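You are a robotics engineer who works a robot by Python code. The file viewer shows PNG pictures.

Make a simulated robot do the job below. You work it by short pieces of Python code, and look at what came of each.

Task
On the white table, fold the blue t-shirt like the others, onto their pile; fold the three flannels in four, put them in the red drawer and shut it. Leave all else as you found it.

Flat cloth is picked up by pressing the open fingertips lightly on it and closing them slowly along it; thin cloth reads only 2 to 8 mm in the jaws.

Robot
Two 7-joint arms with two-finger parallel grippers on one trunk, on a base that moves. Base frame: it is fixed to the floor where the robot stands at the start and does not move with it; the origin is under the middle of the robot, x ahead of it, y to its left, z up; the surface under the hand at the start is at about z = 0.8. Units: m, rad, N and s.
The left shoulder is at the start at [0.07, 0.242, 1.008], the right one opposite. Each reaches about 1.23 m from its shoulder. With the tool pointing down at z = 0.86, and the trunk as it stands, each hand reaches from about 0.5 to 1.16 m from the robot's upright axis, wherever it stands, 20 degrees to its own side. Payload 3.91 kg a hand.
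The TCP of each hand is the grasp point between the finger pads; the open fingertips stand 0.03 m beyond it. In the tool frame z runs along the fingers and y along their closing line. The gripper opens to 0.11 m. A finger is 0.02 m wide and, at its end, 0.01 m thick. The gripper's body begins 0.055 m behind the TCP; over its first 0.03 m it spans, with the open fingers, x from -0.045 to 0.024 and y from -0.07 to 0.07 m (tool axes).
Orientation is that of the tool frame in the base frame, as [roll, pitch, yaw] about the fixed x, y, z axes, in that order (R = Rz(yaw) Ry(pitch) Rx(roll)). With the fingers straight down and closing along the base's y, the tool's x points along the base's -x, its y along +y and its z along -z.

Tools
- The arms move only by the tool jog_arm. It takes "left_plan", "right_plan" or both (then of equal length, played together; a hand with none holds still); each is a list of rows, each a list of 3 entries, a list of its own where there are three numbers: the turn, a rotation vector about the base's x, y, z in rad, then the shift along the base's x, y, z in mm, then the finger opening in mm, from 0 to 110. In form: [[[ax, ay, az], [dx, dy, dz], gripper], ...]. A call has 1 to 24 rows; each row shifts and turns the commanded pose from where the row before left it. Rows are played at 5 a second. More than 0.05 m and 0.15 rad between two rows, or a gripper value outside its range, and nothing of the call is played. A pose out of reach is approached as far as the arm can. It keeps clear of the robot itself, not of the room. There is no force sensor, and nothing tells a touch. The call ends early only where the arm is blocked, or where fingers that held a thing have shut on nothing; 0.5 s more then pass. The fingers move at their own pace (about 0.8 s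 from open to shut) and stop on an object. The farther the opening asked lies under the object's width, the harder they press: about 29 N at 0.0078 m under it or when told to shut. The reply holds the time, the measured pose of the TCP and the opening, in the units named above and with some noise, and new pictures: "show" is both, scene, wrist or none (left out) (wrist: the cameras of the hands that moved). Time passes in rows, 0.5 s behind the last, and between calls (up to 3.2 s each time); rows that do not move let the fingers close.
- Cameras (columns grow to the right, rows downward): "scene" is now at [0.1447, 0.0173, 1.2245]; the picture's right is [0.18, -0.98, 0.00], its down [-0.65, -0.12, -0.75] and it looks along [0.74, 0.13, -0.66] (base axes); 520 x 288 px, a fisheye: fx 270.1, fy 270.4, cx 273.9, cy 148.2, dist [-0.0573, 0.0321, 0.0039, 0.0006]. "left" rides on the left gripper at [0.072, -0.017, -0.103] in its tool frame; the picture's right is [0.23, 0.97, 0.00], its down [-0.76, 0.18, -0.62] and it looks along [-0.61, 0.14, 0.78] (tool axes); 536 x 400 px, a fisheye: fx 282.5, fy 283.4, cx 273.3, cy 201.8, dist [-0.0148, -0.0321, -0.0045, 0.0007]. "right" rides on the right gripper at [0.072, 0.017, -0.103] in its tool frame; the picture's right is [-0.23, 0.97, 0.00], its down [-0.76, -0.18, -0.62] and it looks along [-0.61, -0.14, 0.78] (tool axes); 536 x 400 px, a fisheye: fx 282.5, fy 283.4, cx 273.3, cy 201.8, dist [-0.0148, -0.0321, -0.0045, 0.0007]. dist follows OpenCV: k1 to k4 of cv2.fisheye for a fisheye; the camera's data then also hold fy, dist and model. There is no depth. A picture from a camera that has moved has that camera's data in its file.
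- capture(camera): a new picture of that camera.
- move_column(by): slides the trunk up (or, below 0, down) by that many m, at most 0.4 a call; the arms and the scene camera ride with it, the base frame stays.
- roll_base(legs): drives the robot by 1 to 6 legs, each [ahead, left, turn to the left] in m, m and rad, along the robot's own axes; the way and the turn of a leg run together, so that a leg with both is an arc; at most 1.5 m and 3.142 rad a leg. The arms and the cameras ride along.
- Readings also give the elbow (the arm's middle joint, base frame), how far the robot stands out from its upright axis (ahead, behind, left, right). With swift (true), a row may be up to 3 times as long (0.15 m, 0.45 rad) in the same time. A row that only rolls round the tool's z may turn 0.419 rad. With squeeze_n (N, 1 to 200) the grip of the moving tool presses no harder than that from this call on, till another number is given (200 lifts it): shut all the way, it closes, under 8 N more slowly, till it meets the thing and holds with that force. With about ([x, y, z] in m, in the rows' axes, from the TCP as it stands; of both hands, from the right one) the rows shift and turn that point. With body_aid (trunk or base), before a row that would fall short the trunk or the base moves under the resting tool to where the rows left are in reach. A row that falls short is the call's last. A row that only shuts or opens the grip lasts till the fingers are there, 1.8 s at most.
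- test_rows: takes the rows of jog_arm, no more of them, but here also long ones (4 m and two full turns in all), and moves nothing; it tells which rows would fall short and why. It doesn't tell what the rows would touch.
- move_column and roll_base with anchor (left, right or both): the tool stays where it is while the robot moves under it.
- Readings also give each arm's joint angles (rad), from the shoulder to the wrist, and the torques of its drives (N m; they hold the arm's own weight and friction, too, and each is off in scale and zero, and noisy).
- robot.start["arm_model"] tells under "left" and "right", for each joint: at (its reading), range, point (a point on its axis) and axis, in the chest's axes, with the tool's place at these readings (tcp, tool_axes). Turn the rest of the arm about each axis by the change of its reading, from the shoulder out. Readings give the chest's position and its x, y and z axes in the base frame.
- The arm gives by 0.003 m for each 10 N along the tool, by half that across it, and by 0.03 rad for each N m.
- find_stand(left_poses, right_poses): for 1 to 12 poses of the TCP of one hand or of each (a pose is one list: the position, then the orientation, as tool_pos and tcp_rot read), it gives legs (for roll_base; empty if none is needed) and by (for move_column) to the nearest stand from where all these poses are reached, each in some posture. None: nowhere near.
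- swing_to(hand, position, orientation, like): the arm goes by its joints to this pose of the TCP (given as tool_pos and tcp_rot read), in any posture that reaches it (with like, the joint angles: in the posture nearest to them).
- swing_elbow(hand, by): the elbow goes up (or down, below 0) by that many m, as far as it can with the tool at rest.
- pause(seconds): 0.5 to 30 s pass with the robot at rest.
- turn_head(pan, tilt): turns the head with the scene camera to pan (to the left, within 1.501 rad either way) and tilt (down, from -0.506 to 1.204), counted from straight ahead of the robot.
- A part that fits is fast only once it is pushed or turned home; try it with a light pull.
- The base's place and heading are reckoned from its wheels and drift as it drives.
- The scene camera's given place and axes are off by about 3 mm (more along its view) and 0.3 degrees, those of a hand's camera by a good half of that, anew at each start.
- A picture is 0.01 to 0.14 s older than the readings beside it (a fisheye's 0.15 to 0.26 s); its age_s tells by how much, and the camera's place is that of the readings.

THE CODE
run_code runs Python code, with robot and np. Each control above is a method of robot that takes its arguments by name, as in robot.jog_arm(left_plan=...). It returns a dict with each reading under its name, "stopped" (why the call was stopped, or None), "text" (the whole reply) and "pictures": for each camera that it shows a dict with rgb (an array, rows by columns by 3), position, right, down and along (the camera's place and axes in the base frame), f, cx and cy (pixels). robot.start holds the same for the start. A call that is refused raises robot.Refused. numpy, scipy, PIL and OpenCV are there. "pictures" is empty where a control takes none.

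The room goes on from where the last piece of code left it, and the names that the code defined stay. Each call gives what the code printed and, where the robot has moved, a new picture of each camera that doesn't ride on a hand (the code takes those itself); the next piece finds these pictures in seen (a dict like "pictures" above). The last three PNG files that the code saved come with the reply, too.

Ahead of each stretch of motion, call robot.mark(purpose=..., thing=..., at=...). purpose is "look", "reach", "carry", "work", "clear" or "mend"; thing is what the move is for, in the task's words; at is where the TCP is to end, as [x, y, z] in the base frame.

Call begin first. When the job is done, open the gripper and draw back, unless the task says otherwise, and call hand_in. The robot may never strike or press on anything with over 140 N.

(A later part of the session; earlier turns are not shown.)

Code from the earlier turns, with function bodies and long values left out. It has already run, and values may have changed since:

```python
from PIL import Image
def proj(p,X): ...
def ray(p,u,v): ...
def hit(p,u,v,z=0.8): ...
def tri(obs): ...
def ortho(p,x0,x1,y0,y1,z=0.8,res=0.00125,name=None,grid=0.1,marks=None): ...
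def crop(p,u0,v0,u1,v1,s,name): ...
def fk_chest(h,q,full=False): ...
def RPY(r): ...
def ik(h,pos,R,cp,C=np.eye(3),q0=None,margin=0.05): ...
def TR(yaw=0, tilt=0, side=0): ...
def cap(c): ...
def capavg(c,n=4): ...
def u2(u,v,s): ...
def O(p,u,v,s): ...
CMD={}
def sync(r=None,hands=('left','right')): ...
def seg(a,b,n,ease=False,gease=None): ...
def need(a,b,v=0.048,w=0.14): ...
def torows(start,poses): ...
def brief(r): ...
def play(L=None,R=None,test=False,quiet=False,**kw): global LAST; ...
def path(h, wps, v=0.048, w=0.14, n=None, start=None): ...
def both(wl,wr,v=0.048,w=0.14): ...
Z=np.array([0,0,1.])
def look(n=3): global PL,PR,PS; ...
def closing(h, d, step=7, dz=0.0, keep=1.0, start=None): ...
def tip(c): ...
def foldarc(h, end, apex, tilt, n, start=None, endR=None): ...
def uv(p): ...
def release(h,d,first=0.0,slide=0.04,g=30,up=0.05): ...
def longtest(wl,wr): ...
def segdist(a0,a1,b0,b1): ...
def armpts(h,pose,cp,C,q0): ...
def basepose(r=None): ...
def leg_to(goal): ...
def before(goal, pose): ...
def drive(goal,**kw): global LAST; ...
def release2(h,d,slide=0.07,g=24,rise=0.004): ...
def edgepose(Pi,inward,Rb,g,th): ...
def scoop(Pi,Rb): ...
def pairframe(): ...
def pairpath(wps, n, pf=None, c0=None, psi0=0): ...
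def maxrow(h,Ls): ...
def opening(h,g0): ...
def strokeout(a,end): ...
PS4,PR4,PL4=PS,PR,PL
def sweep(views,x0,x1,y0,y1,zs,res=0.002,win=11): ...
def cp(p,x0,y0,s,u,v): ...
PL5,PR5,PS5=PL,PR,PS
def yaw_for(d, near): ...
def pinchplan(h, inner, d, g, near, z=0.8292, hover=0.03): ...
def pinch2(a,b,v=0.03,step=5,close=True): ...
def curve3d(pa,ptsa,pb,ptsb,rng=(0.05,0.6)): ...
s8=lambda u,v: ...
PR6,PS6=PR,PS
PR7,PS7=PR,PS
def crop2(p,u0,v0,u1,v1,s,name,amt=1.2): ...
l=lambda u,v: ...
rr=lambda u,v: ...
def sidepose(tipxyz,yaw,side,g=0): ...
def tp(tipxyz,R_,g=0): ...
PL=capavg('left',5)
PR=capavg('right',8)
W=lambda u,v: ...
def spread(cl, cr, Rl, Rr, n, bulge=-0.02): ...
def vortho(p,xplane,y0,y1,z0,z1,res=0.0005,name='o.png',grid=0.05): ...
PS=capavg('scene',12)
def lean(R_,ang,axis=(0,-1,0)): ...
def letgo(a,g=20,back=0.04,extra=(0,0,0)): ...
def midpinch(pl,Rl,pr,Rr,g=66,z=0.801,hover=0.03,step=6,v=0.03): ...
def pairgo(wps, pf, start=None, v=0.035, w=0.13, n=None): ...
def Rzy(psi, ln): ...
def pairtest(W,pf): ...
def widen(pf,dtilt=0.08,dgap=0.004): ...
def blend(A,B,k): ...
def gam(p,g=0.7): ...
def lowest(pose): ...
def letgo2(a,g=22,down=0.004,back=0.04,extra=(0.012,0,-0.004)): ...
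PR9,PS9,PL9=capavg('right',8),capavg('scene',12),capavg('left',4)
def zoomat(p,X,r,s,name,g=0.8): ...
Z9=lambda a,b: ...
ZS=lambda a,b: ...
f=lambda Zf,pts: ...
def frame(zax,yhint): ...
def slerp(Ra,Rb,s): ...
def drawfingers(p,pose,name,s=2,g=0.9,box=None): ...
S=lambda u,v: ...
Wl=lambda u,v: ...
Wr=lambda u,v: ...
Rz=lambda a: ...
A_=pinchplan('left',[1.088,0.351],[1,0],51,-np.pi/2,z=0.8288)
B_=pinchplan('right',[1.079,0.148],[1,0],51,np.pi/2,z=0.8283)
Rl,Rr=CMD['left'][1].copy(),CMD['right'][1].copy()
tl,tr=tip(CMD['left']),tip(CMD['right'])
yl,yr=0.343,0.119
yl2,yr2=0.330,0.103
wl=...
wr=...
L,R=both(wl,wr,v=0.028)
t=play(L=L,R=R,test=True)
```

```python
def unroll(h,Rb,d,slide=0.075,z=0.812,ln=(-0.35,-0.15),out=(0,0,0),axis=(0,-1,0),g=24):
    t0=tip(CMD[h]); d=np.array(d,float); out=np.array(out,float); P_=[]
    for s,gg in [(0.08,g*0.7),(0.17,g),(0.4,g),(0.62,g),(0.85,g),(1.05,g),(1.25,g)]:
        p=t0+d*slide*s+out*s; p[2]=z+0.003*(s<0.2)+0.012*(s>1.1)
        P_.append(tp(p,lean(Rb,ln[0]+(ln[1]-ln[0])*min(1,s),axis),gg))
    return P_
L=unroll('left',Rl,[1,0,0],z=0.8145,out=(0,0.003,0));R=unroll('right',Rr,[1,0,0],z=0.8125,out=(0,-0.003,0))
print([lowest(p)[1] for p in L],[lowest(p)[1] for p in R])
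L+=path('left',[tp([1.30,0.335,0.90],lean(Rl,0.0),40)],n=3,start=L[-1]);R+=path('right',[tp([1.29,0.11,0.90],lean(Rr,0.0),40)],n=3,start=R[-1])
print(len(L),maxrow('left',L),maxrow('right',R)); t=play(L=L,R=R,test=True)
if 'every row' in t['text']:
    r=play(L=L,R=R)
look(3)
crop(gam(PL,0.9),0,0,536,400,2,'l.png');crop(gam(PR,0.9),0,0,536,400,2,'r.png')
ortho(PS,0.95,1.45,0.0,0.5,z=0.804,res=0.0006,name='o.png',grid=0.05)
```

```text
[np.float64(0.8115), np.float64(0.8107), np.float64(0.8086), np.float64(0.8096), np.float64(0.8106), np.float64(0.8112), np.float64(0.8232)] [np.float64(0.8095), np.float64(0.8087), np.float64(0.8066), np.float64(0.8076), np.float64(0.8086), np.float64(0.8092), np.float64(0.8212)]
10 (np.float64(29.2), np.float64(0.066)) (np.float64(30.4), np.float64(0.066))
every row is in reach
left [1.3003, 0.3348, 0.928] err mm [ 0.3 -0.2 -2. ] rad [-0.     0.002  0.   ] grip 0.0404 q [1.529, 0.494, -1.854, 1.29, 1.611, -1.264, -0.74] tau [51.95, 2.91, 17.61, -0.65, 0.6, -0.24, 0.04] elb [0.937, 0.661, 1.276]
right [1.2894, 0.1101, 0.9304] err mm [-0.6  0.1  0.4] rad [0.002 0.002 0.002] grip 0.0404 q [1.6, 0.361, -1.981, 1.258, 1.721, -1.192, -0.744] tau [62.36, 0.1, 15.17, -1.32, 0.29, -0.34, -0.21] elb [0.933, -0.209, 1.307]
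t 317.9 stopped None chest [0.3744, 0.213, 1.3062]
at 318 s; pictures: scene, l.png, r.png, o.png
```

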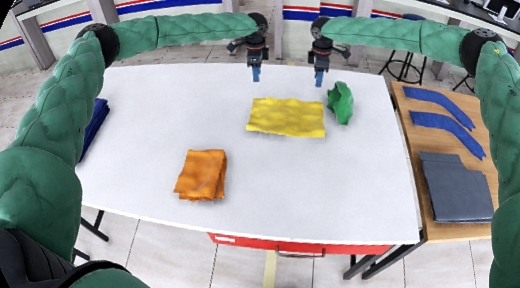

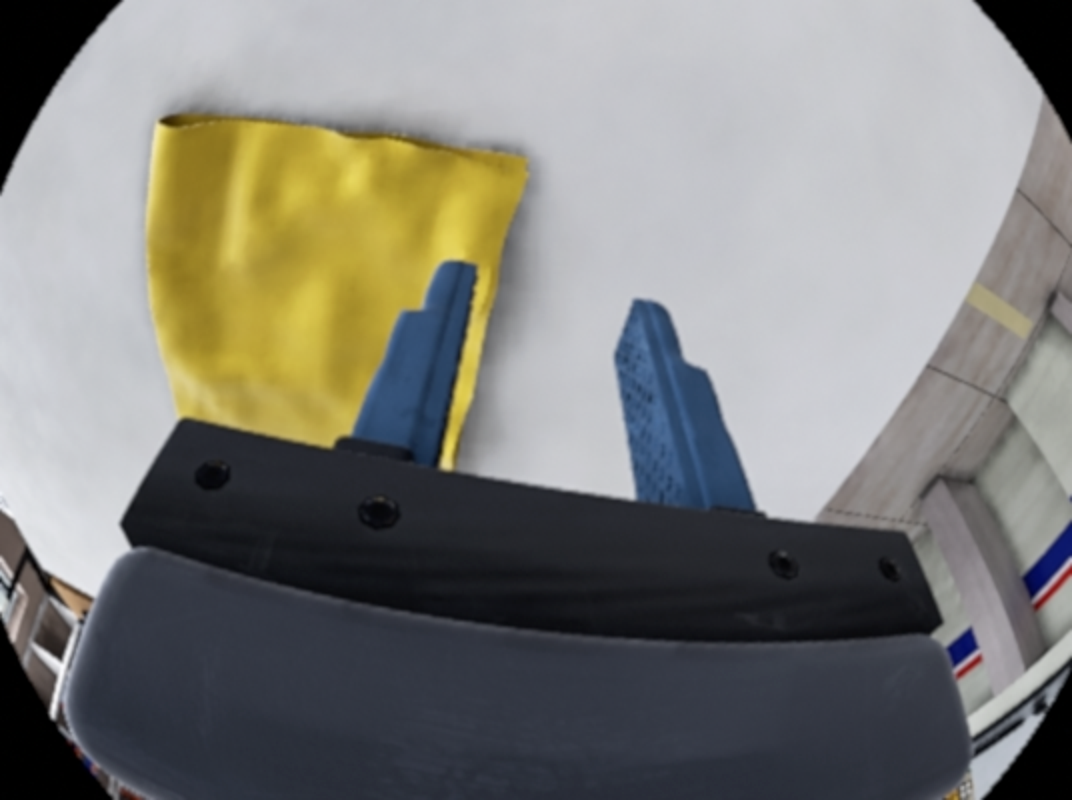

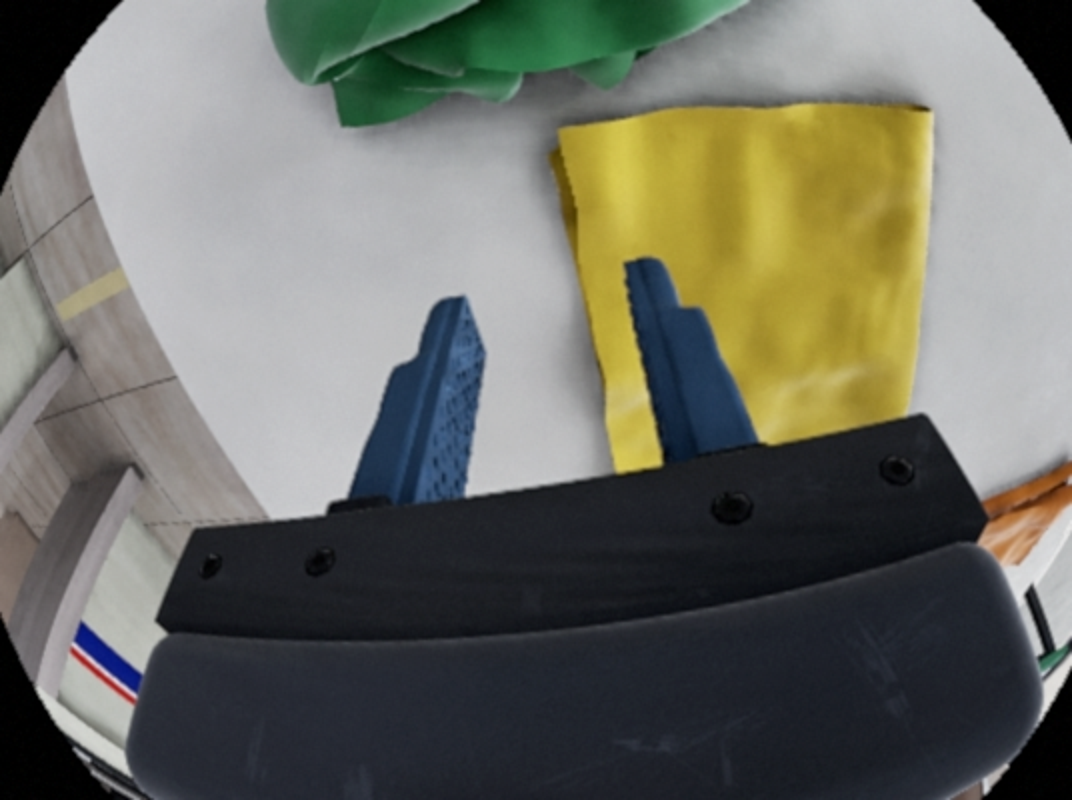

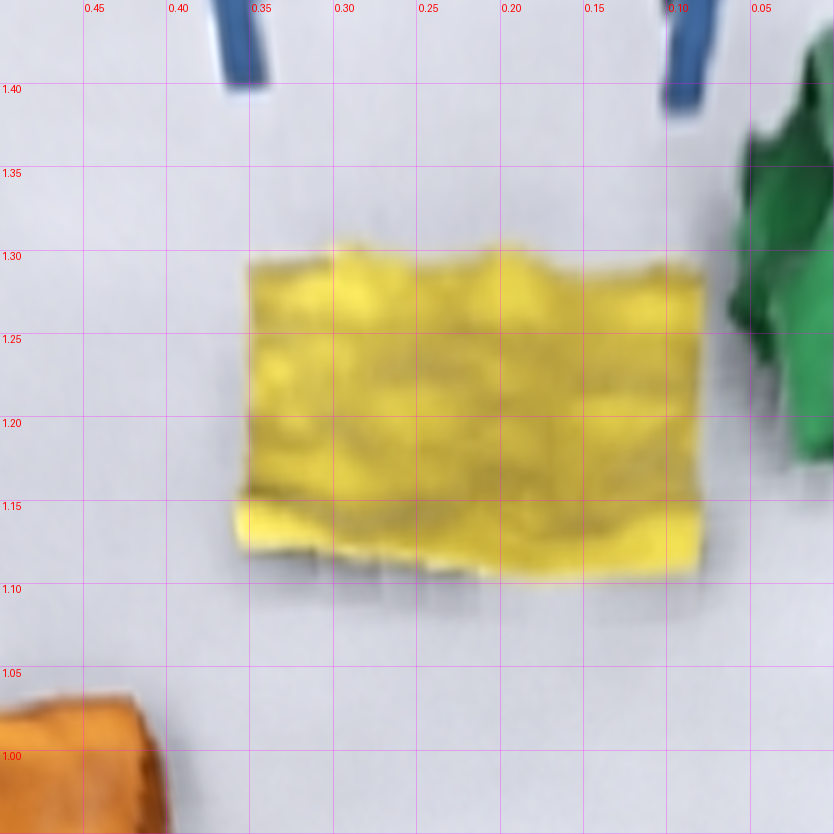

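```python
Rn,Rf=TR(-0.03,0.15),TR(np.pi-0.03,0.15)
pn,pf_=[1.137,0.2185],[1.262,0.215]
wl=[tp([1.19,0.30,0.90],slerp(CMD['left'][1],Rn,0.55),60),tp([pn[0]-0.005,pn[1]+0.005,0.86],Rn,64),tp([pn[0],pn[1],0.83],Rn,64)]
wr=[tp([1.30,0.15,0.90],slerp(CMD['right'][1],Rf,0.55),60),tp([pf_[0]+0.008,pf_[1]-0.005,0.86],Rf,64),tp([pf_[0],pf_[1],0.83],Rf,64)]
L,R=both(wl,wr)
Ld=seg(L[-1],tp([pn[0],pn[1],0.8012],Rn,64),3,ease=True);Rd=seg(R[-1],tp([pf_[0],pf_[1],0.8002],Rf,64),3,ease=True)
Ld+=[Ld[-1]]+closing('left',[0,0,0],step=6,keep=0,start=Ld[-1]);Rd+=[Rd[-1]]+closing('right',[0,0,0],step=6,keep=0,start=Rd[-1])
print(len(L),len(Ld),maxrow('left',L+Ld),maxrow('right',R+Rd)); t=play(L=L+Ld[:3],R=R+Rd[:3],test=True)
if 'every row' in t['text']:
    robot.mark(purpose='reach',thing='yellow flannel',at=Ld[-1][0].tolist())
    r=play(L=L+Ld,R=R+Rd)
look(2)
crop(gam(PL,0.9),0,0,536,400,2,'l.png');crop(gam(PR,0.8),0,0,536,400,2,'r.png');crop2(PS,200,50,360,180,6,'s.png')
```

```text
14 15 (np.float64(25.2), np.float64(0.13)) (np.float64(26.0), np.float64(0.13))
every row is in reach
left [1.1331, 0.2194, 0.8329] err mm [0.6 0.8 2. ] rad [ 0.    -0.002  0.002] grip 0.01 q [1.426, 0.476, -1.913, 1.679, 1.215, -1.141, 1.337] tau [39.43, 1.53, 13.81, 2.87, 0.86, 0.12, 0.1] elb [0.934, 0.652, 1.224]
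right [1.267, 0.2145, 0.834] err mm [ 0.5 -0.4  4.1] rad [-0.001  0.005  0.   ] grip 0.008 q [1.414, 0.173, -1.888, 1.033, 1.726, -1.293, -2.306] tau [56.57, -1.58, 12.58, 1.35, 0.09, 0.15, -0.15] elb [0.949, -0.109, 1.213]
t 331.5 stopped None chest [0.3722, 0.2134, 1.3071]
at 332 s; pictures: scene, l.png, r.png, s.png
```

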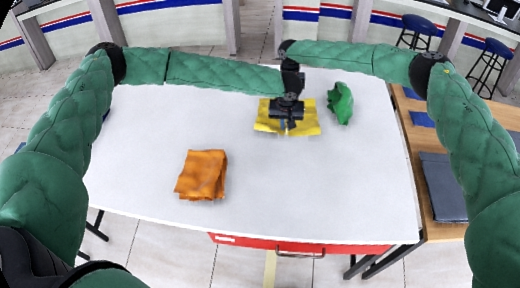

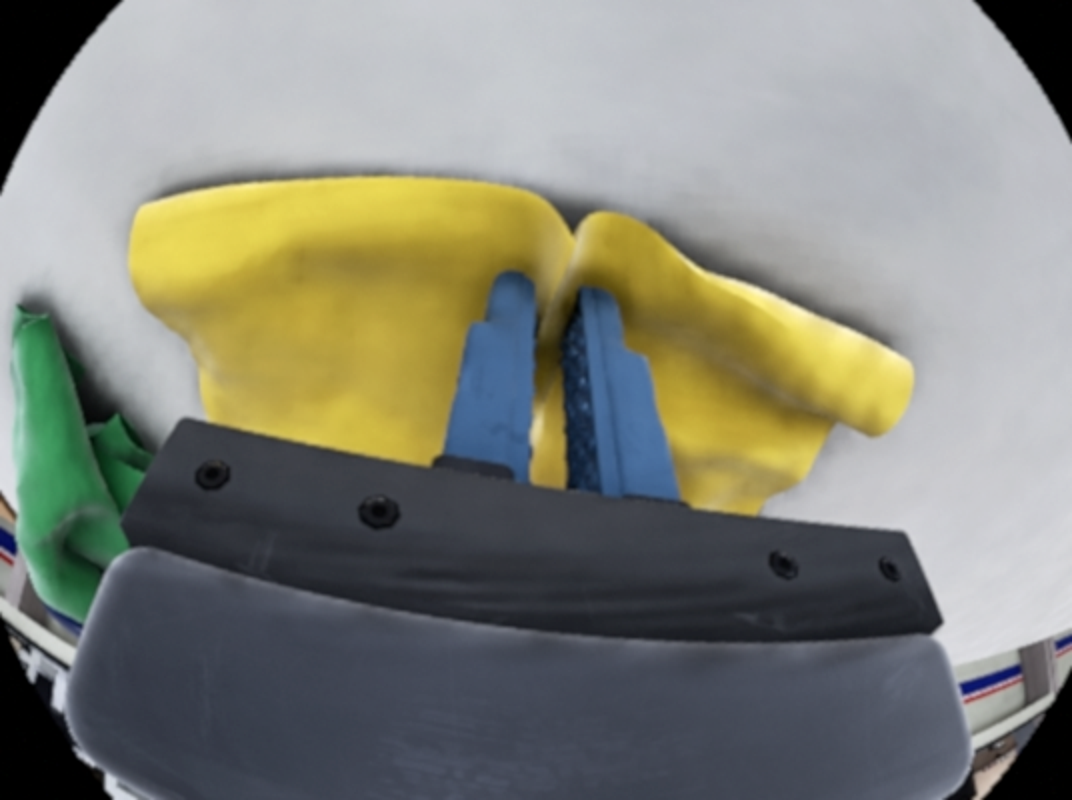

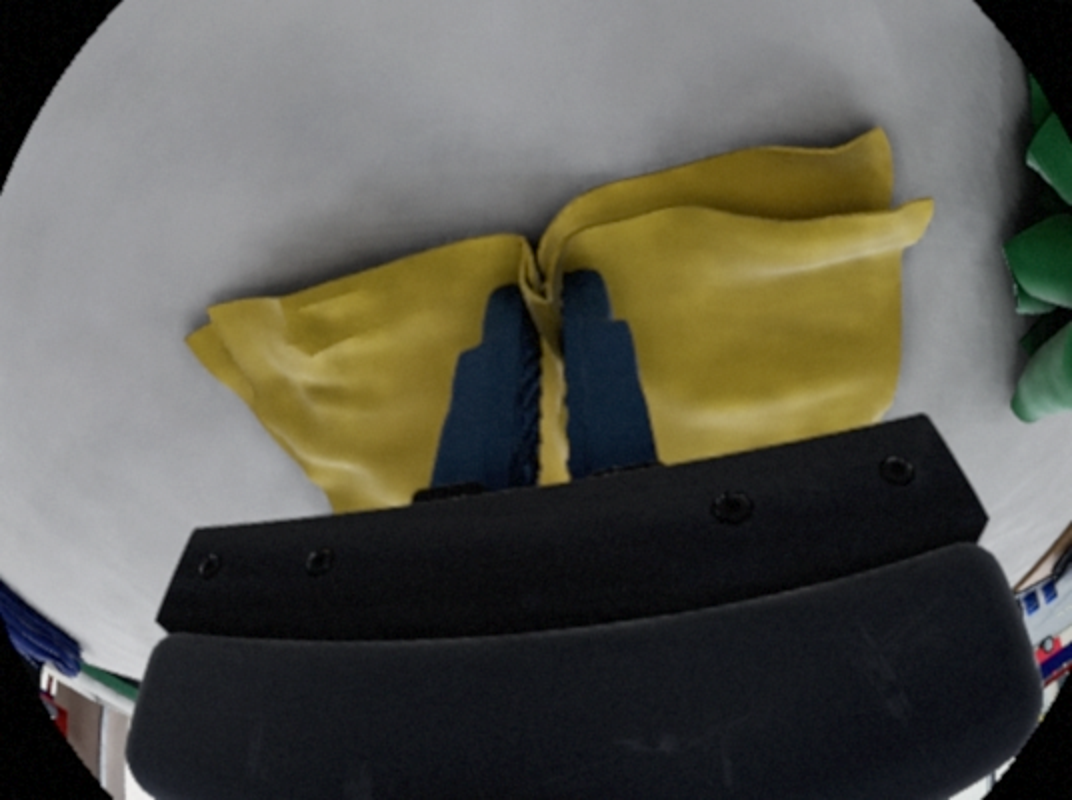

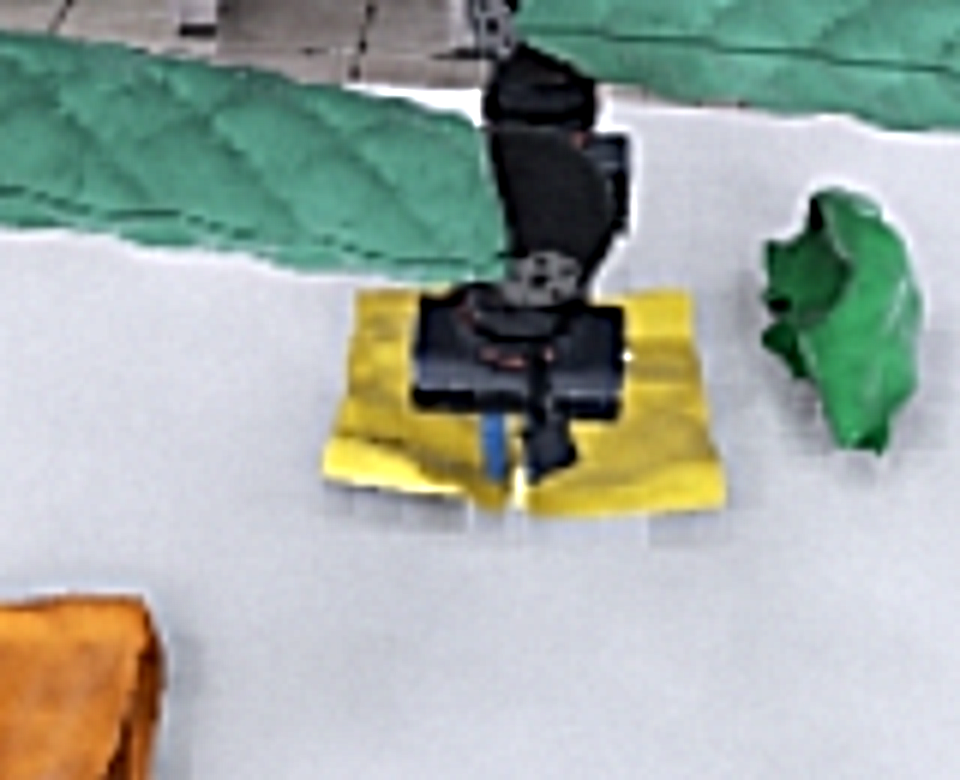

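```python
PF=pairframe(); c=PF[0]; q=-np.pi/2-0.005
PF2=widen(PF,0.05,0.003)
W1=[(c+Z*0.02,np.eye(3)),(c+np.array([-0.02,0,0.13]),Rzy(-0.1,0)),([1.02,0.22,0.965],Rzy(-0.95,0.15)),([0.83,0.225,0.965],Rzy(q,0.9))]
La,Ra,ST=pairgo(W1,PF); Lb,Rb,ST=pairgo(W1,PF2)
L,R=blend(La,Lb,5),blend(Ra,Rb,5)
print(len(L),maxrow('left',L),maxrow('right',R)); t=play(L=L,R=R,test=True)
if 'every row' in t['text']:
    robot.mark(purpose='work',thing='yellow flannel',at=R[-1][0].tolist())
    r=play(L=L,R=R)
```

```text
21 (np.float64(28.8), np.float64(0.122)) (np.float64(29.6), np.float64(0.122))
every row is in reach
left [0.8554, 0.2948, 0.9806] err mm [ 0.5 -0.1 -1.2] rad [-0.001 -0.001  0.003] grip 0.0036 q [1.395, 0.789, -1.777, 2.056, 2.231, -1.405, -0.358] tau [36.34, 5.33, 15.88, 4.42, 1.2, -0.73, 0.04] elb [0.849, 0.797, 1.226]
right [0.851, 0.154, 0.9863] err mm [-0.2 -1.1  1.5] rad [0.003 0.004 0.003] grip 0.0044 q [1.595, 0.614, -2.0, 2.023, 2.36, -1.274, -0.386] tau [47.38, -0.21, 14.41, 4.4, 0.84, -1.07, -0.01] elb [0.872, -0.332, 1.301]
t 336.2 stopped None chest [0.3717, 0.2129, 1.304]
at 336 s; pictures: scene
```

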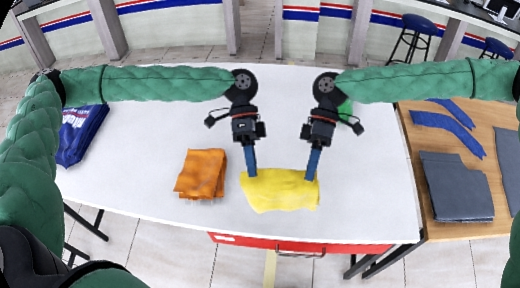

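```python
look(3)
crop2(gam(PL,0.8),220,20,470,240,4,'l.png');crop2(gam(PR,0.8),70,20,320,240,4,'r.png');crop2(PS,220,130,370,250,7,'s.png',amt=1.0)
```

```text
at 338 s; pictures: l.png, r.png, s.png
```

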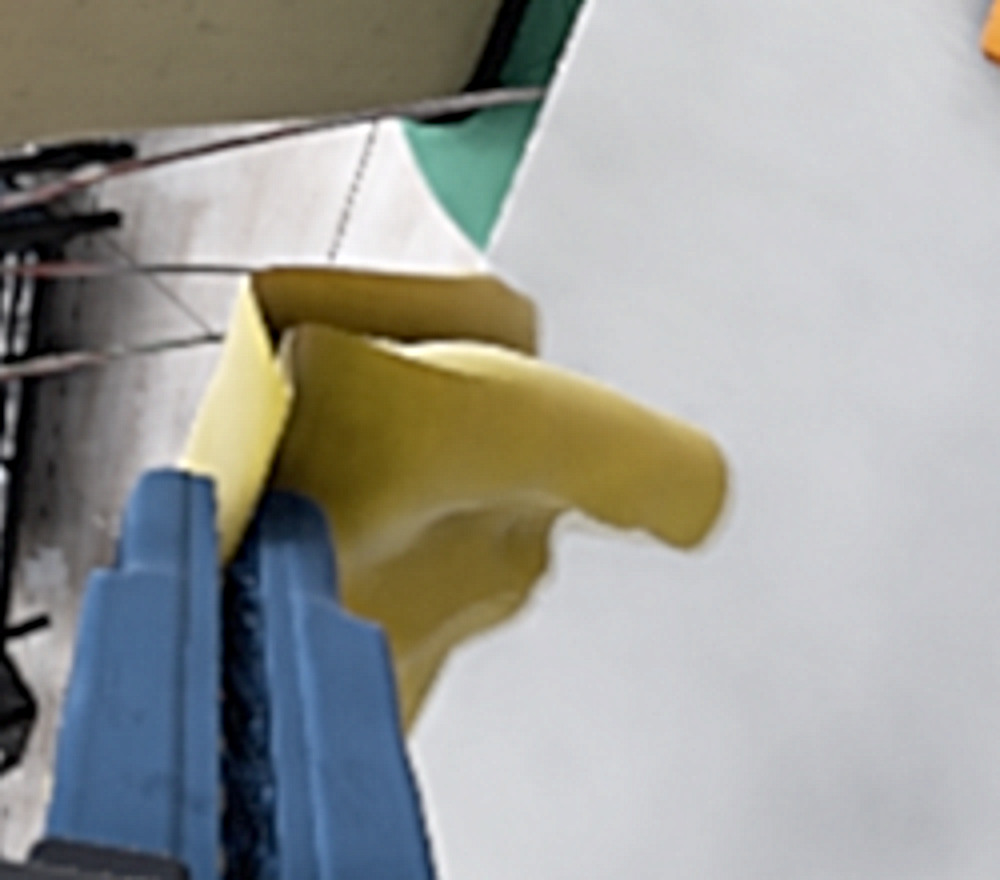

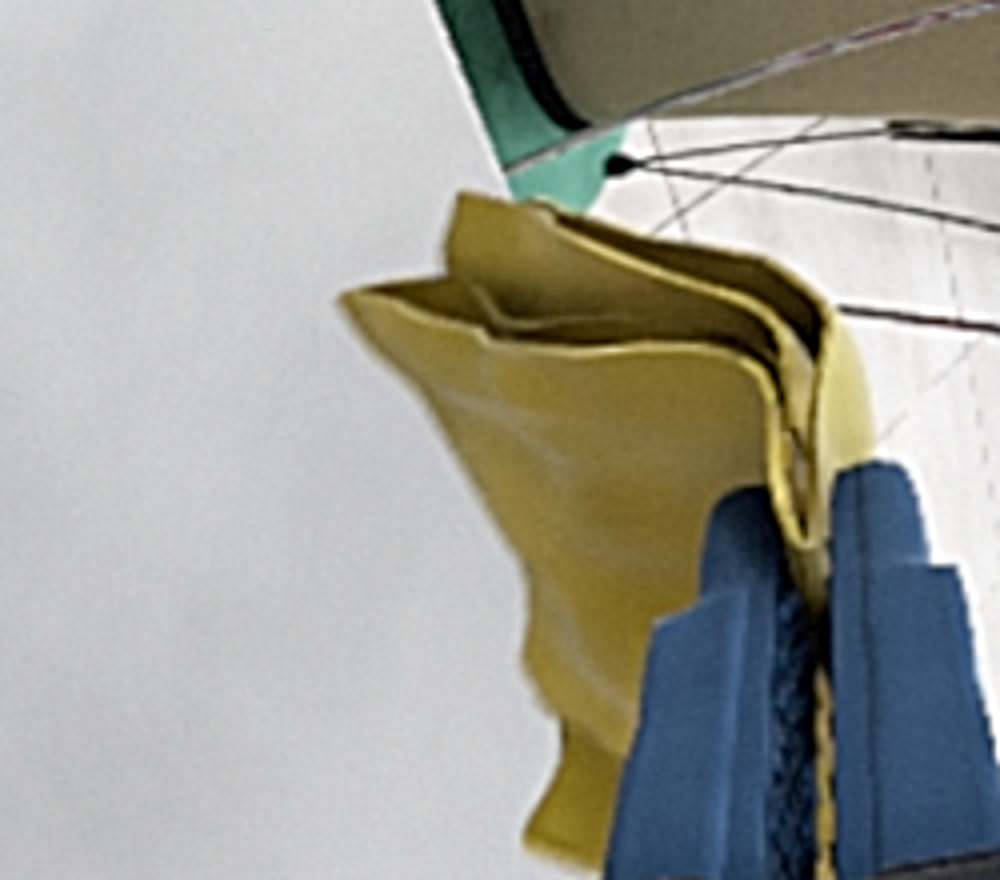

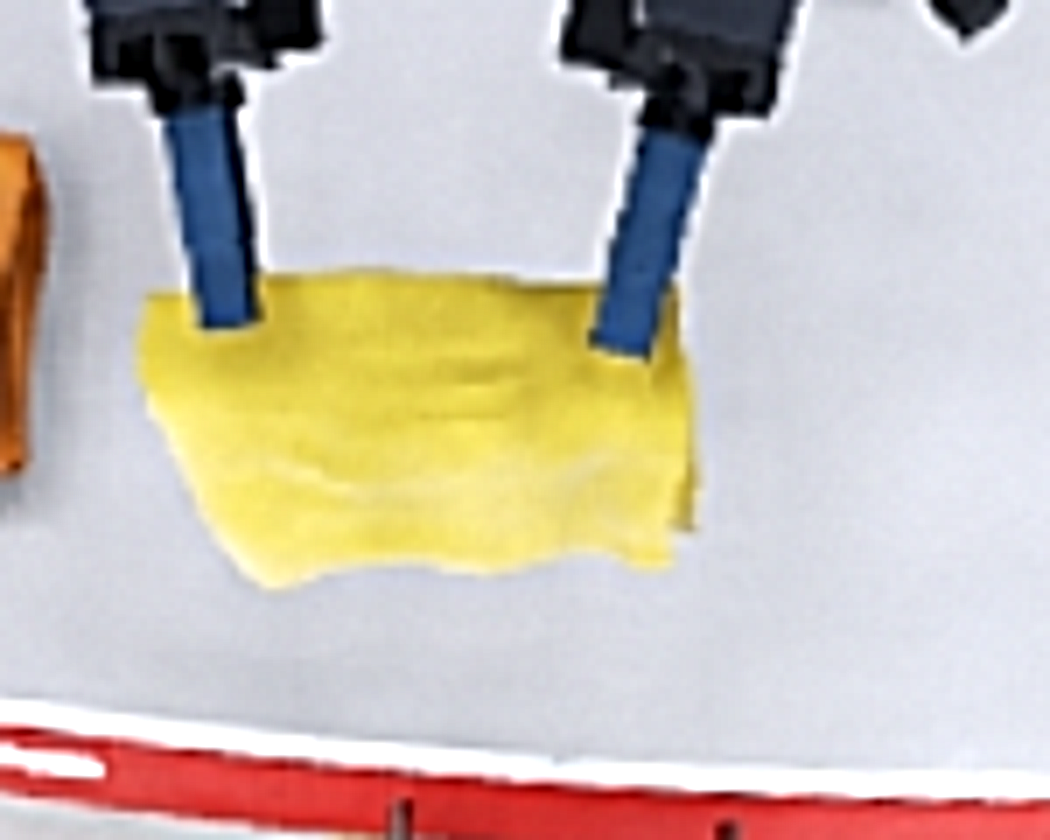

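```python
Wl=lambda u,v:cp(PL,220,20,4,u,v);Wr=lambda u,v:cp(PR,70,20,4,u,v);S=lambda u,v:cp(PS,220,130,7,u,v)
print(tri([Wl(710,520),Wr(525,850)]),tri([Wr(338,297),S(692,528)]),tri([Wl(520,300),S(272,588)]),sep='\n')
W2=[([0.825,0.225,0.925],Rzy(q,0.95)),([0.88,0.225,0.885],Rzy(q,0.97)),([0.935,0.225,0.85],Rzy(q,0.93)),([0.975,0.225,0.826],Rzy(q,0.87))]
L,R,ST2=pairgo(W2,PF2,start=ST,v=0.026)
print(len(L),maxrow('left',L),lowest(L[-1]),lowest(R[-1])); t=play(L=L,R=R,test=True)
```

```text
(array([0.85587342, 0.27740503, 0.85326773]), [array([1. , 0.8]), array([ 0.8, -0.6])])
(array([0.82123571, 0.12374658, 0.85918395]), [array([-0.7, -8.6]), array([-2.1, -1.2])])
(array([0.7890978 , 0.28026294, 0.8424465 ]), [array([-0.1,  4. ]), array([-1.2,  0.6])])
10 (np.float64(24.4), np.float64(0.027)) (np.float64(0.8208), np.float64(0.8155)) (np.float64(0.8255), np.float64(0.8186))
every row is in reach
at 338 s; pictures: scene
```

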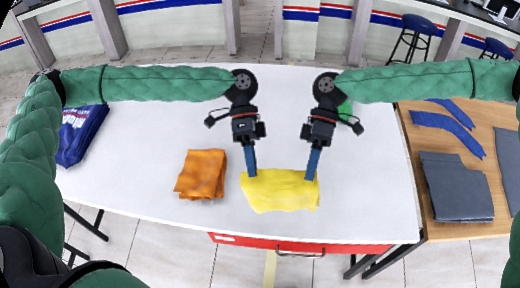

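```python
r=play(L=L,R=R)
look(3)
crop2(gam(PL,0.8),120,0,440,260,3,'l.png');crop2(gam(PR,0.8),100,0,420,260,3,'r.png');crop2(PS,220,110,370,230,7,'s.png',amt=1.0)
```

```text
left [1.0001, 0.2949, 0.8411] err mm [ 0.7 -0.  -2.4] rad [-0.002  0.003  0.002] grip 0.0036 q [1.285, 0.618, -1.81, 1.588, 2.171, -1.487, -0.646] tau [43.82, 7.16, 17.06, 4.14, 0.97, -0.87, 0.14] elb [0.887, 0.721, 1.169]
right [0.9956, 0.154, 0.8469] err mm [ 0.  -1.1  0.5] rad [ 0.005  0.003 -0.   ] grip 0.0044 q [1.433, 0.461, -2.018, 1.557, 2.313, -1.379, -0.644] tau [57.23, 1.93, 15.22, 2.05, 0.54, -1.04, -0.09] elb [0.905, -0.26, 1.223]
t 340.6 stopped None chest [0.3739, 0.2129, 1.3069]
at 341 s; pictures: scene, l.png, r.png, s.png
```

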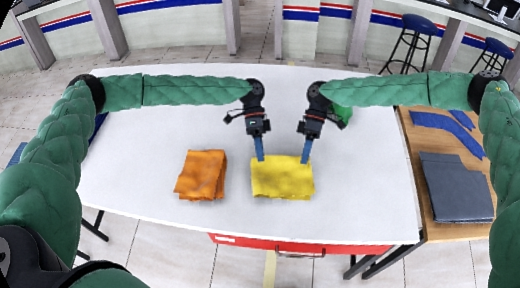

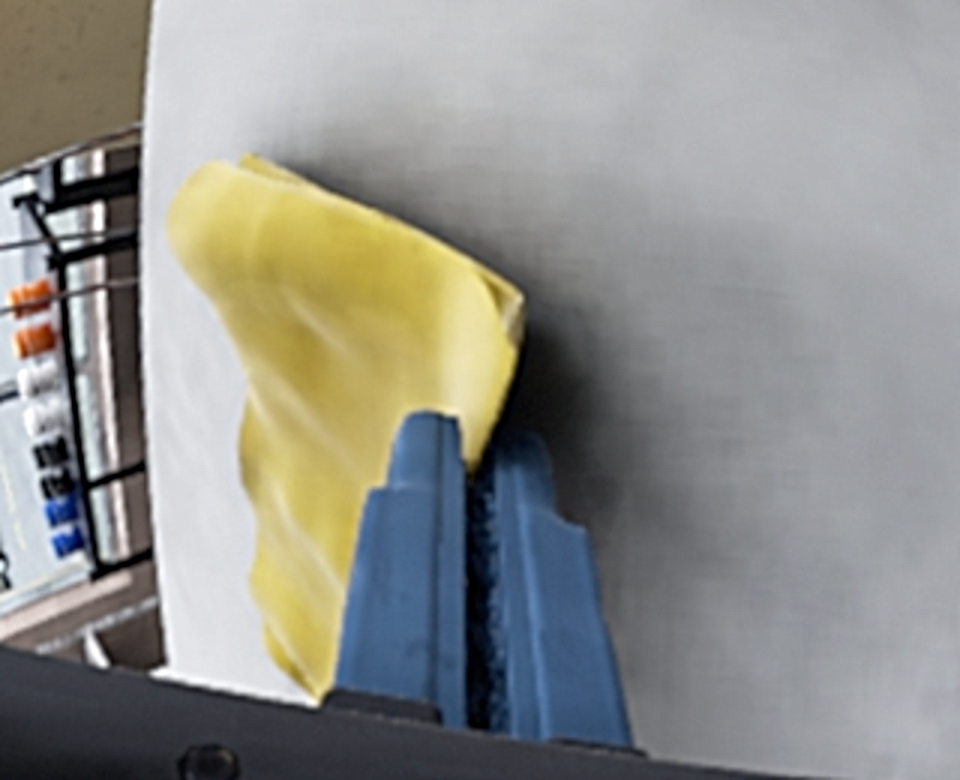

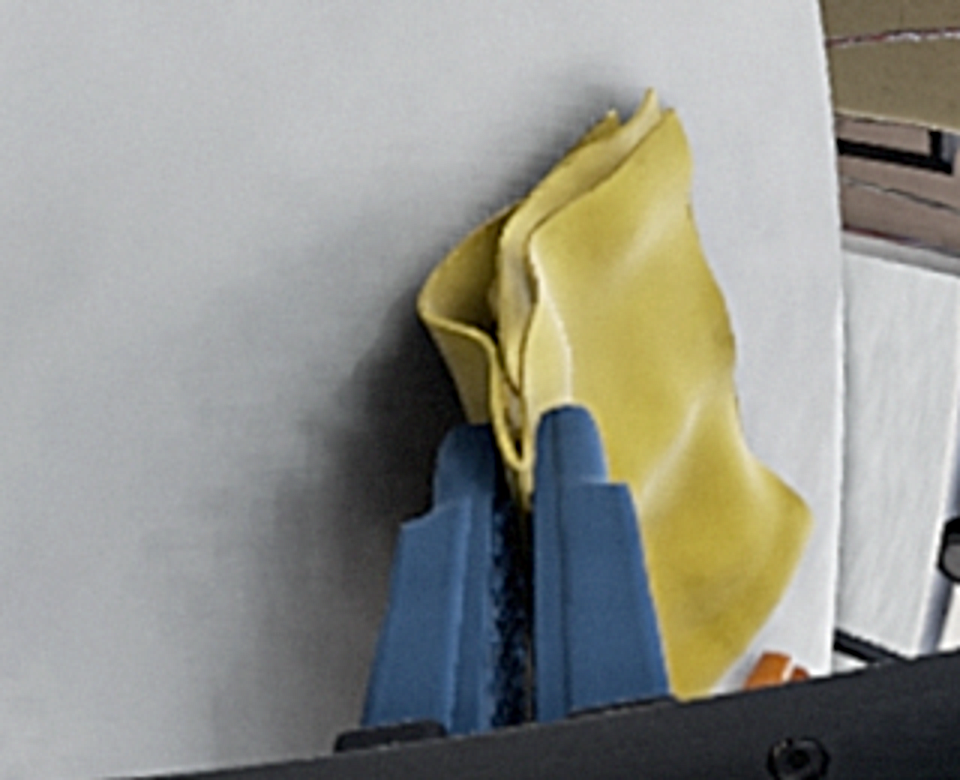

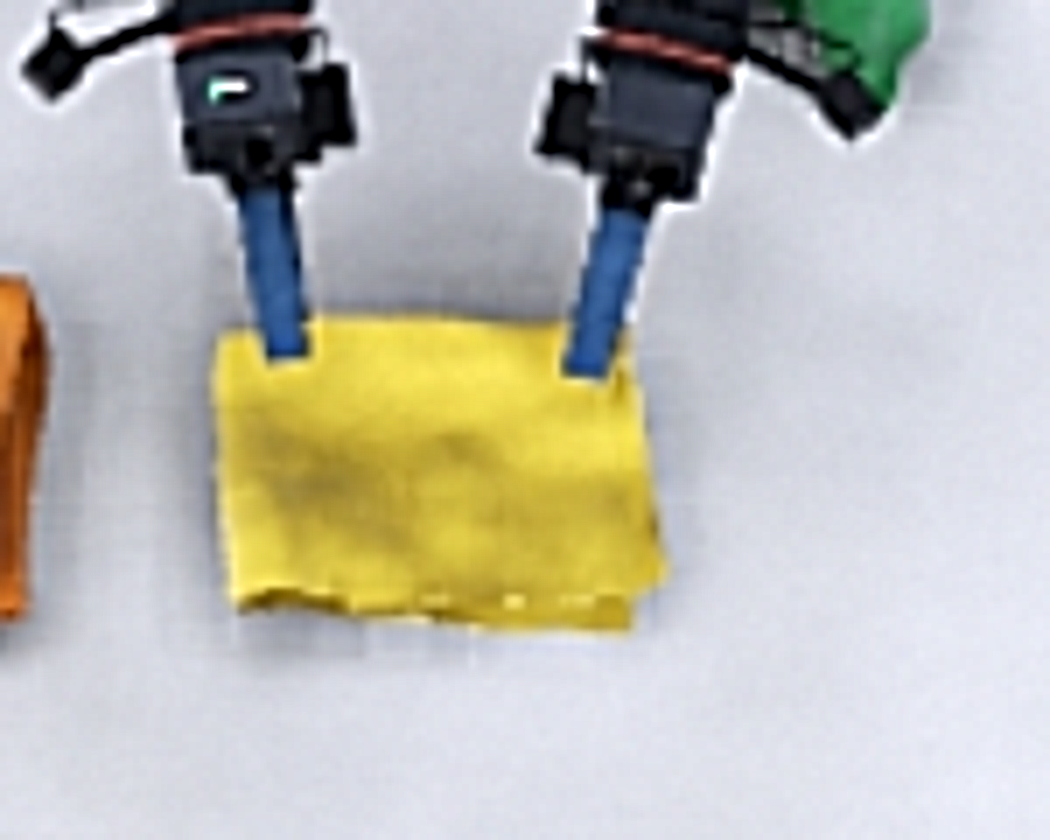

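```python
L=letgo2(CMD['left'],down=0.002);R=letgo2(CMD['right'],down=0.004)
wl=[tp([1.06,0.27,0.90],TR(-np.pi/2,0.15,-0.5),40),tp([1.20,0.10,0.93],TR(-1.45,0.0,0),44)]
wr=[tp([1.05,0.10,0.91],TR(np.pi/2,0.2,0.5),40),tp([1.20,-0.07,0.96],TR(1.1,0.0),44)]
n=max(len(path('left',wl,start=L[-1])),len(path('right',wr,start=R[-1])))
L2=path('left',wl,n=n,start=L[-1]);R2=path('right',wr,n=n,start=R[-1])
print(n,maxrow('left',L+L2),maxrow('right',R+R2)); t=play(L=L+L2,R=R+R2,test=True)
if 'every row' in t['text']:
    robot.mark(purpose='clear',thing='yellow flannel',at=L[-1][0].tolist())
    r=play(L=L,R=R)
    robot.mark(purpose='reach',thing='green flannel',at=R2[-1][0].tolist())
    r=play(L=L2,R=R2)
look(6)
crop(gam(PL,0.8),0,0,536,400,2,'l.png');crop(gam(PR,0.8),0,0,536,400,2,'r.png');crop(PS,0,0,520,288,3,'s.png')
```

```text
10 (np.float64(38.6), np.float64(0.107)) (np.float64(37.4), np.float64(0.126))
every row is in reach
left [1.0418, 0.3029, 0.8613] err mm [ 0.3  0.  -1.3] rad [-0.003  0.005  0.002] grip 0.0216 q [1.302, 0.599, -1.78, 1.504, 2.19, -1.559, -0.679] tau [45.64, 5.37, 17.58, 3.52, 1.35, -0.62, 0.21] elb [0.895, 0.712, 1.177]
right [1.037, 0.1461, 0.8645] err mm [-0.4 -1.   0.6] rad [ 0.003  0.001 -0.   ] grip 0.0224 q [1.445, 0.445, -1.995, 1.47, 2.334, -1.452, -0.681] tau [57.54, 0.17, 15.53, 2.23, 0.73, -0.85, -0.12] elb [0.91, -0.251, 1.231]
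t 342.9 stopped None chest [0.3738, 0.213, 1.3078]
left [1.1995, 0.0993, 0.9584] err mm [-0.5 -0.7 -1.6] rad [-0.002  0.001 -0.001] grip 0.0432 q [1.566, 0.251, -1.857, 1.41, 1.606, -1.279, -0.26] tau [51.9, 2.22, 18.78, 0.42, 0.67, -0.28, 0.09] elb [0.973, 0.534, 1.297]
right [1.1996, -0.0715, 0.9904] err mm [-0.4 -1.5  0.4] rad [ 0.  0. -0.] grip 0.0436 q [1.799, 0.695, -2.14, 1.609, 1.733, -1.143, -0.302] tau [54.27, -4.46, 17.94, -1.38, 0.21, -0.33, -0.26] elb [0.838, -0.369, 1.39]
t 346.1 stopped None chest [0.3742, 0.2091, 1.3098]
at 346 s; pictures: scene, l.png, r.png, s.png
```

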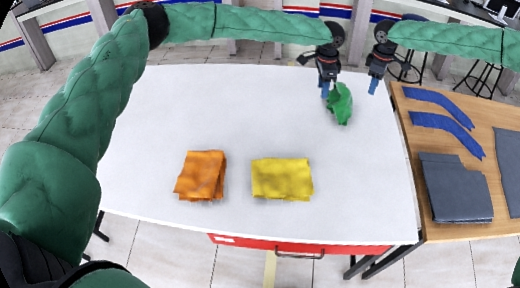

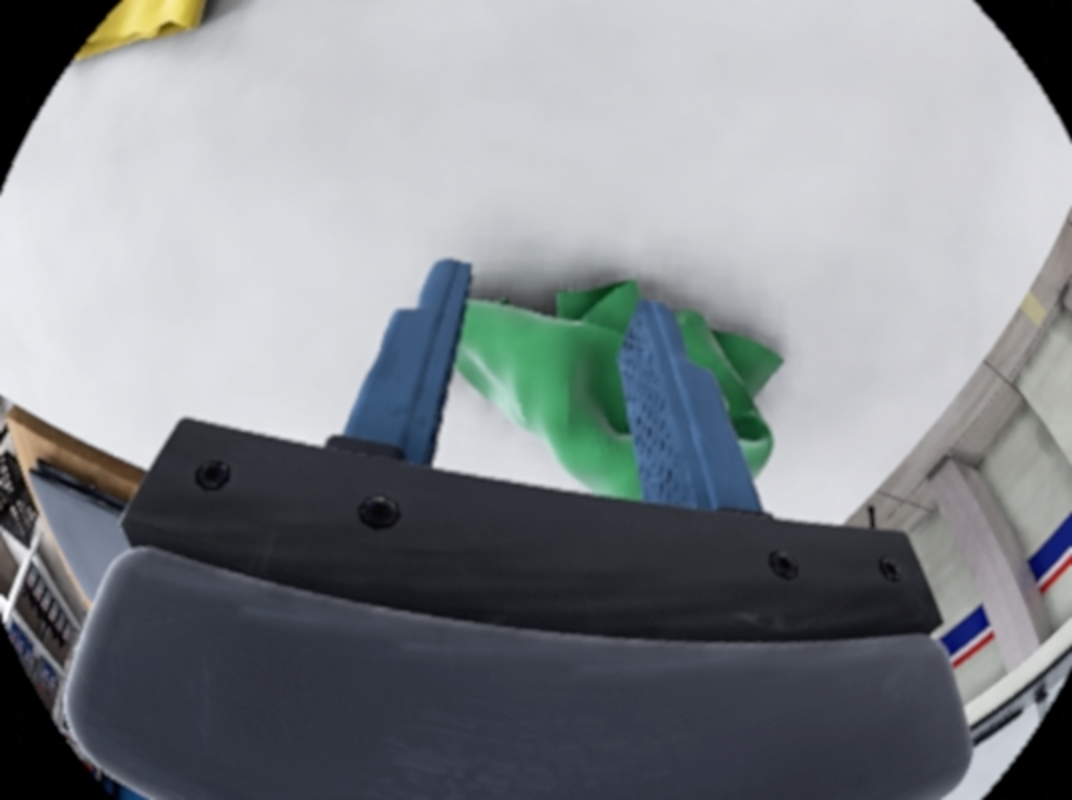

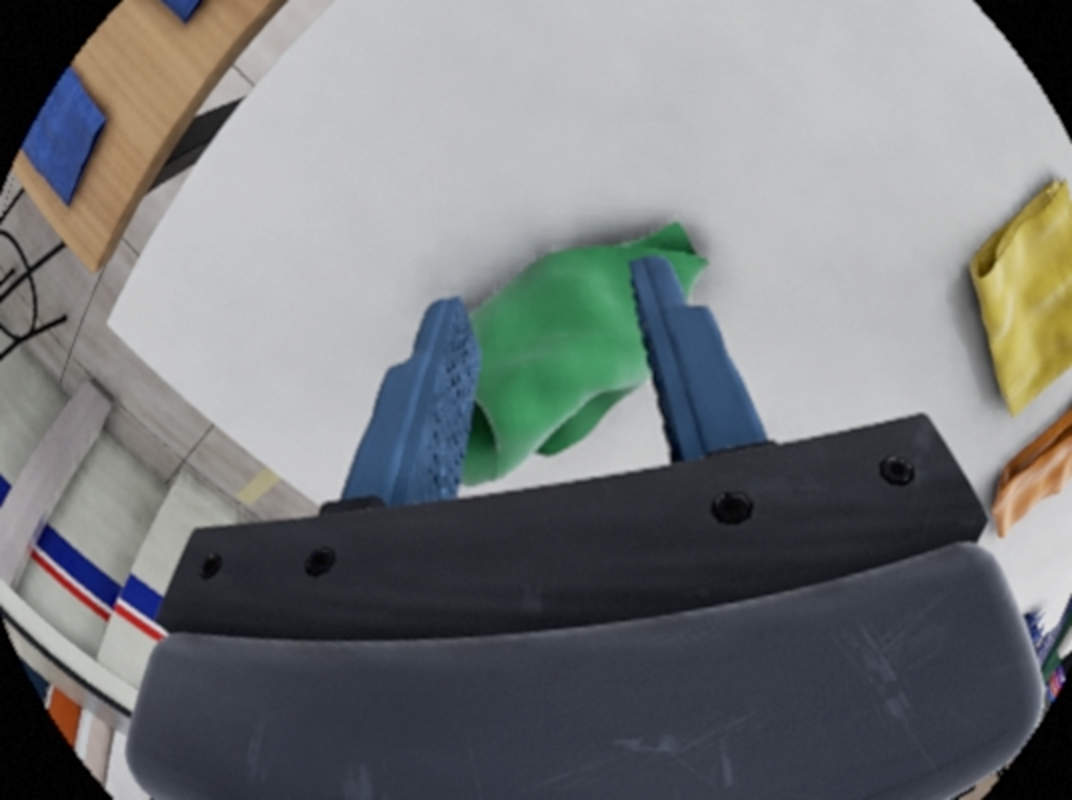

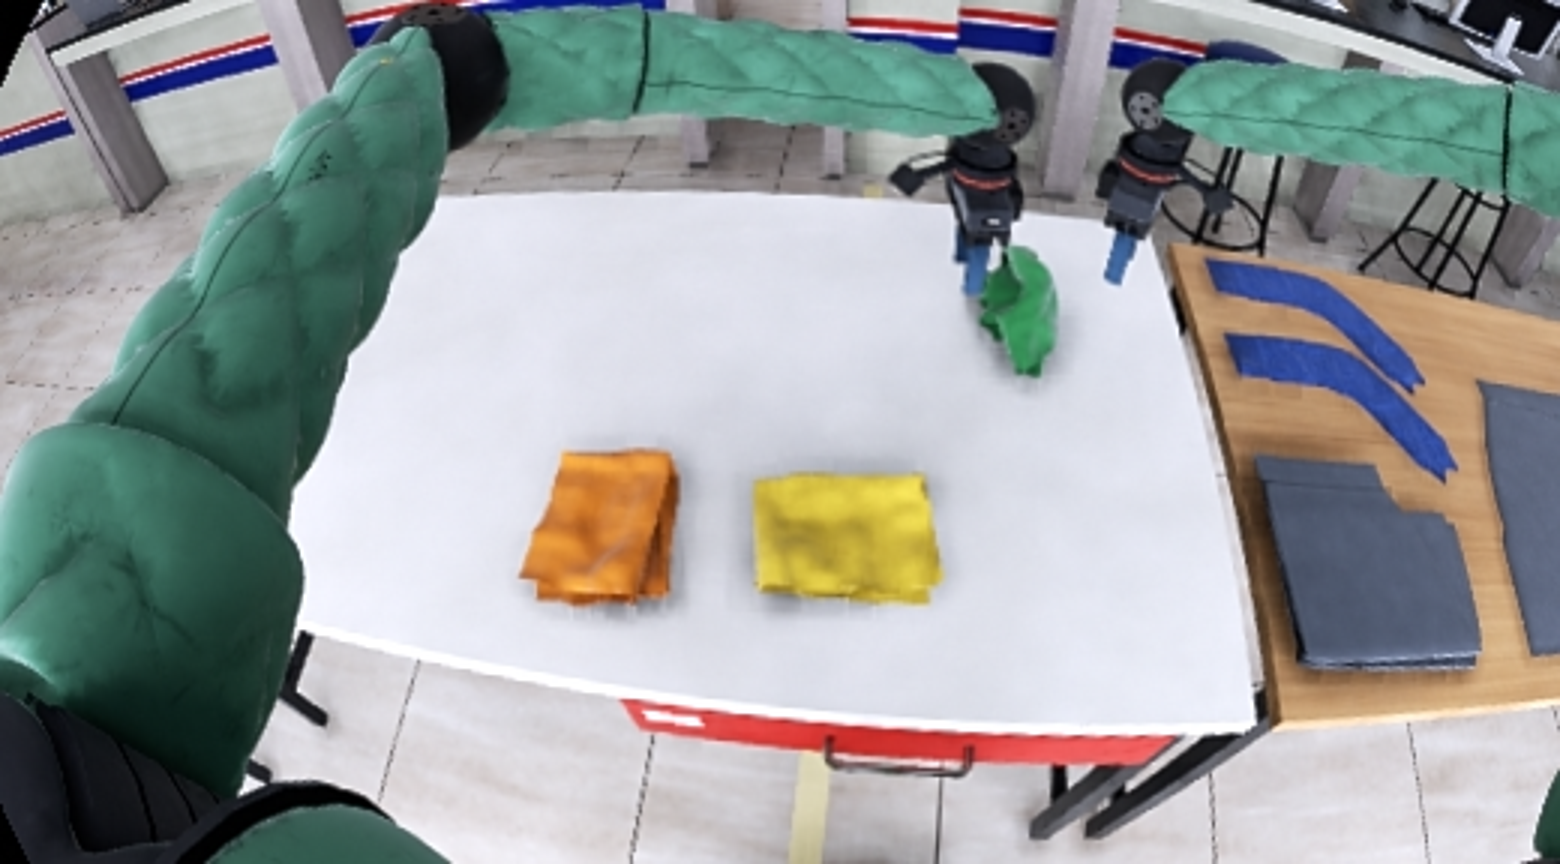

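```python
PRg,PLg,PSg=PR,PL,PS
def zooms(ps,X,r,s,name,g=0.7,cols=3):
    ims=[];fs=[]
    for p in ps:
        u,v=proj(p,np.array(X,float)); u0,v0=int(u-r),int(v-r)
        crop2(gam(p,g),u0,v0,u0+2*r,v0+2*r,s,'/tmp/z.png'); ims.append(Image.open('/tmp/z.png').copy()); fs.append((p,u0,v0))
    W_=2*r*s; M=Image.new('RGB',(W_*cols,W_*((len(ims)+cols-1)//cols)))
    for i,im in enumerate(ims): M.paste(im,((i%cols)*W_,(i//cols)*W_))
    M.save(name)
    def f_(a,b):
        i=int(a//W_)+cols*int(b//W_); p,u0,v0=fs[i]; return cp(p,u0,v0,s,a%W_,b%W_)
    return f_
ZG=zooms([PRg,PR9,PR6,PR7,PR5,PR4],[1.19,0.01,0.81],35,7,'a.png')
crop2(gam(PLg,0.7),220,120,400,255,6,'b.png')
```

```text
at 346 s; pictures: z.png, a.png, b.png
```

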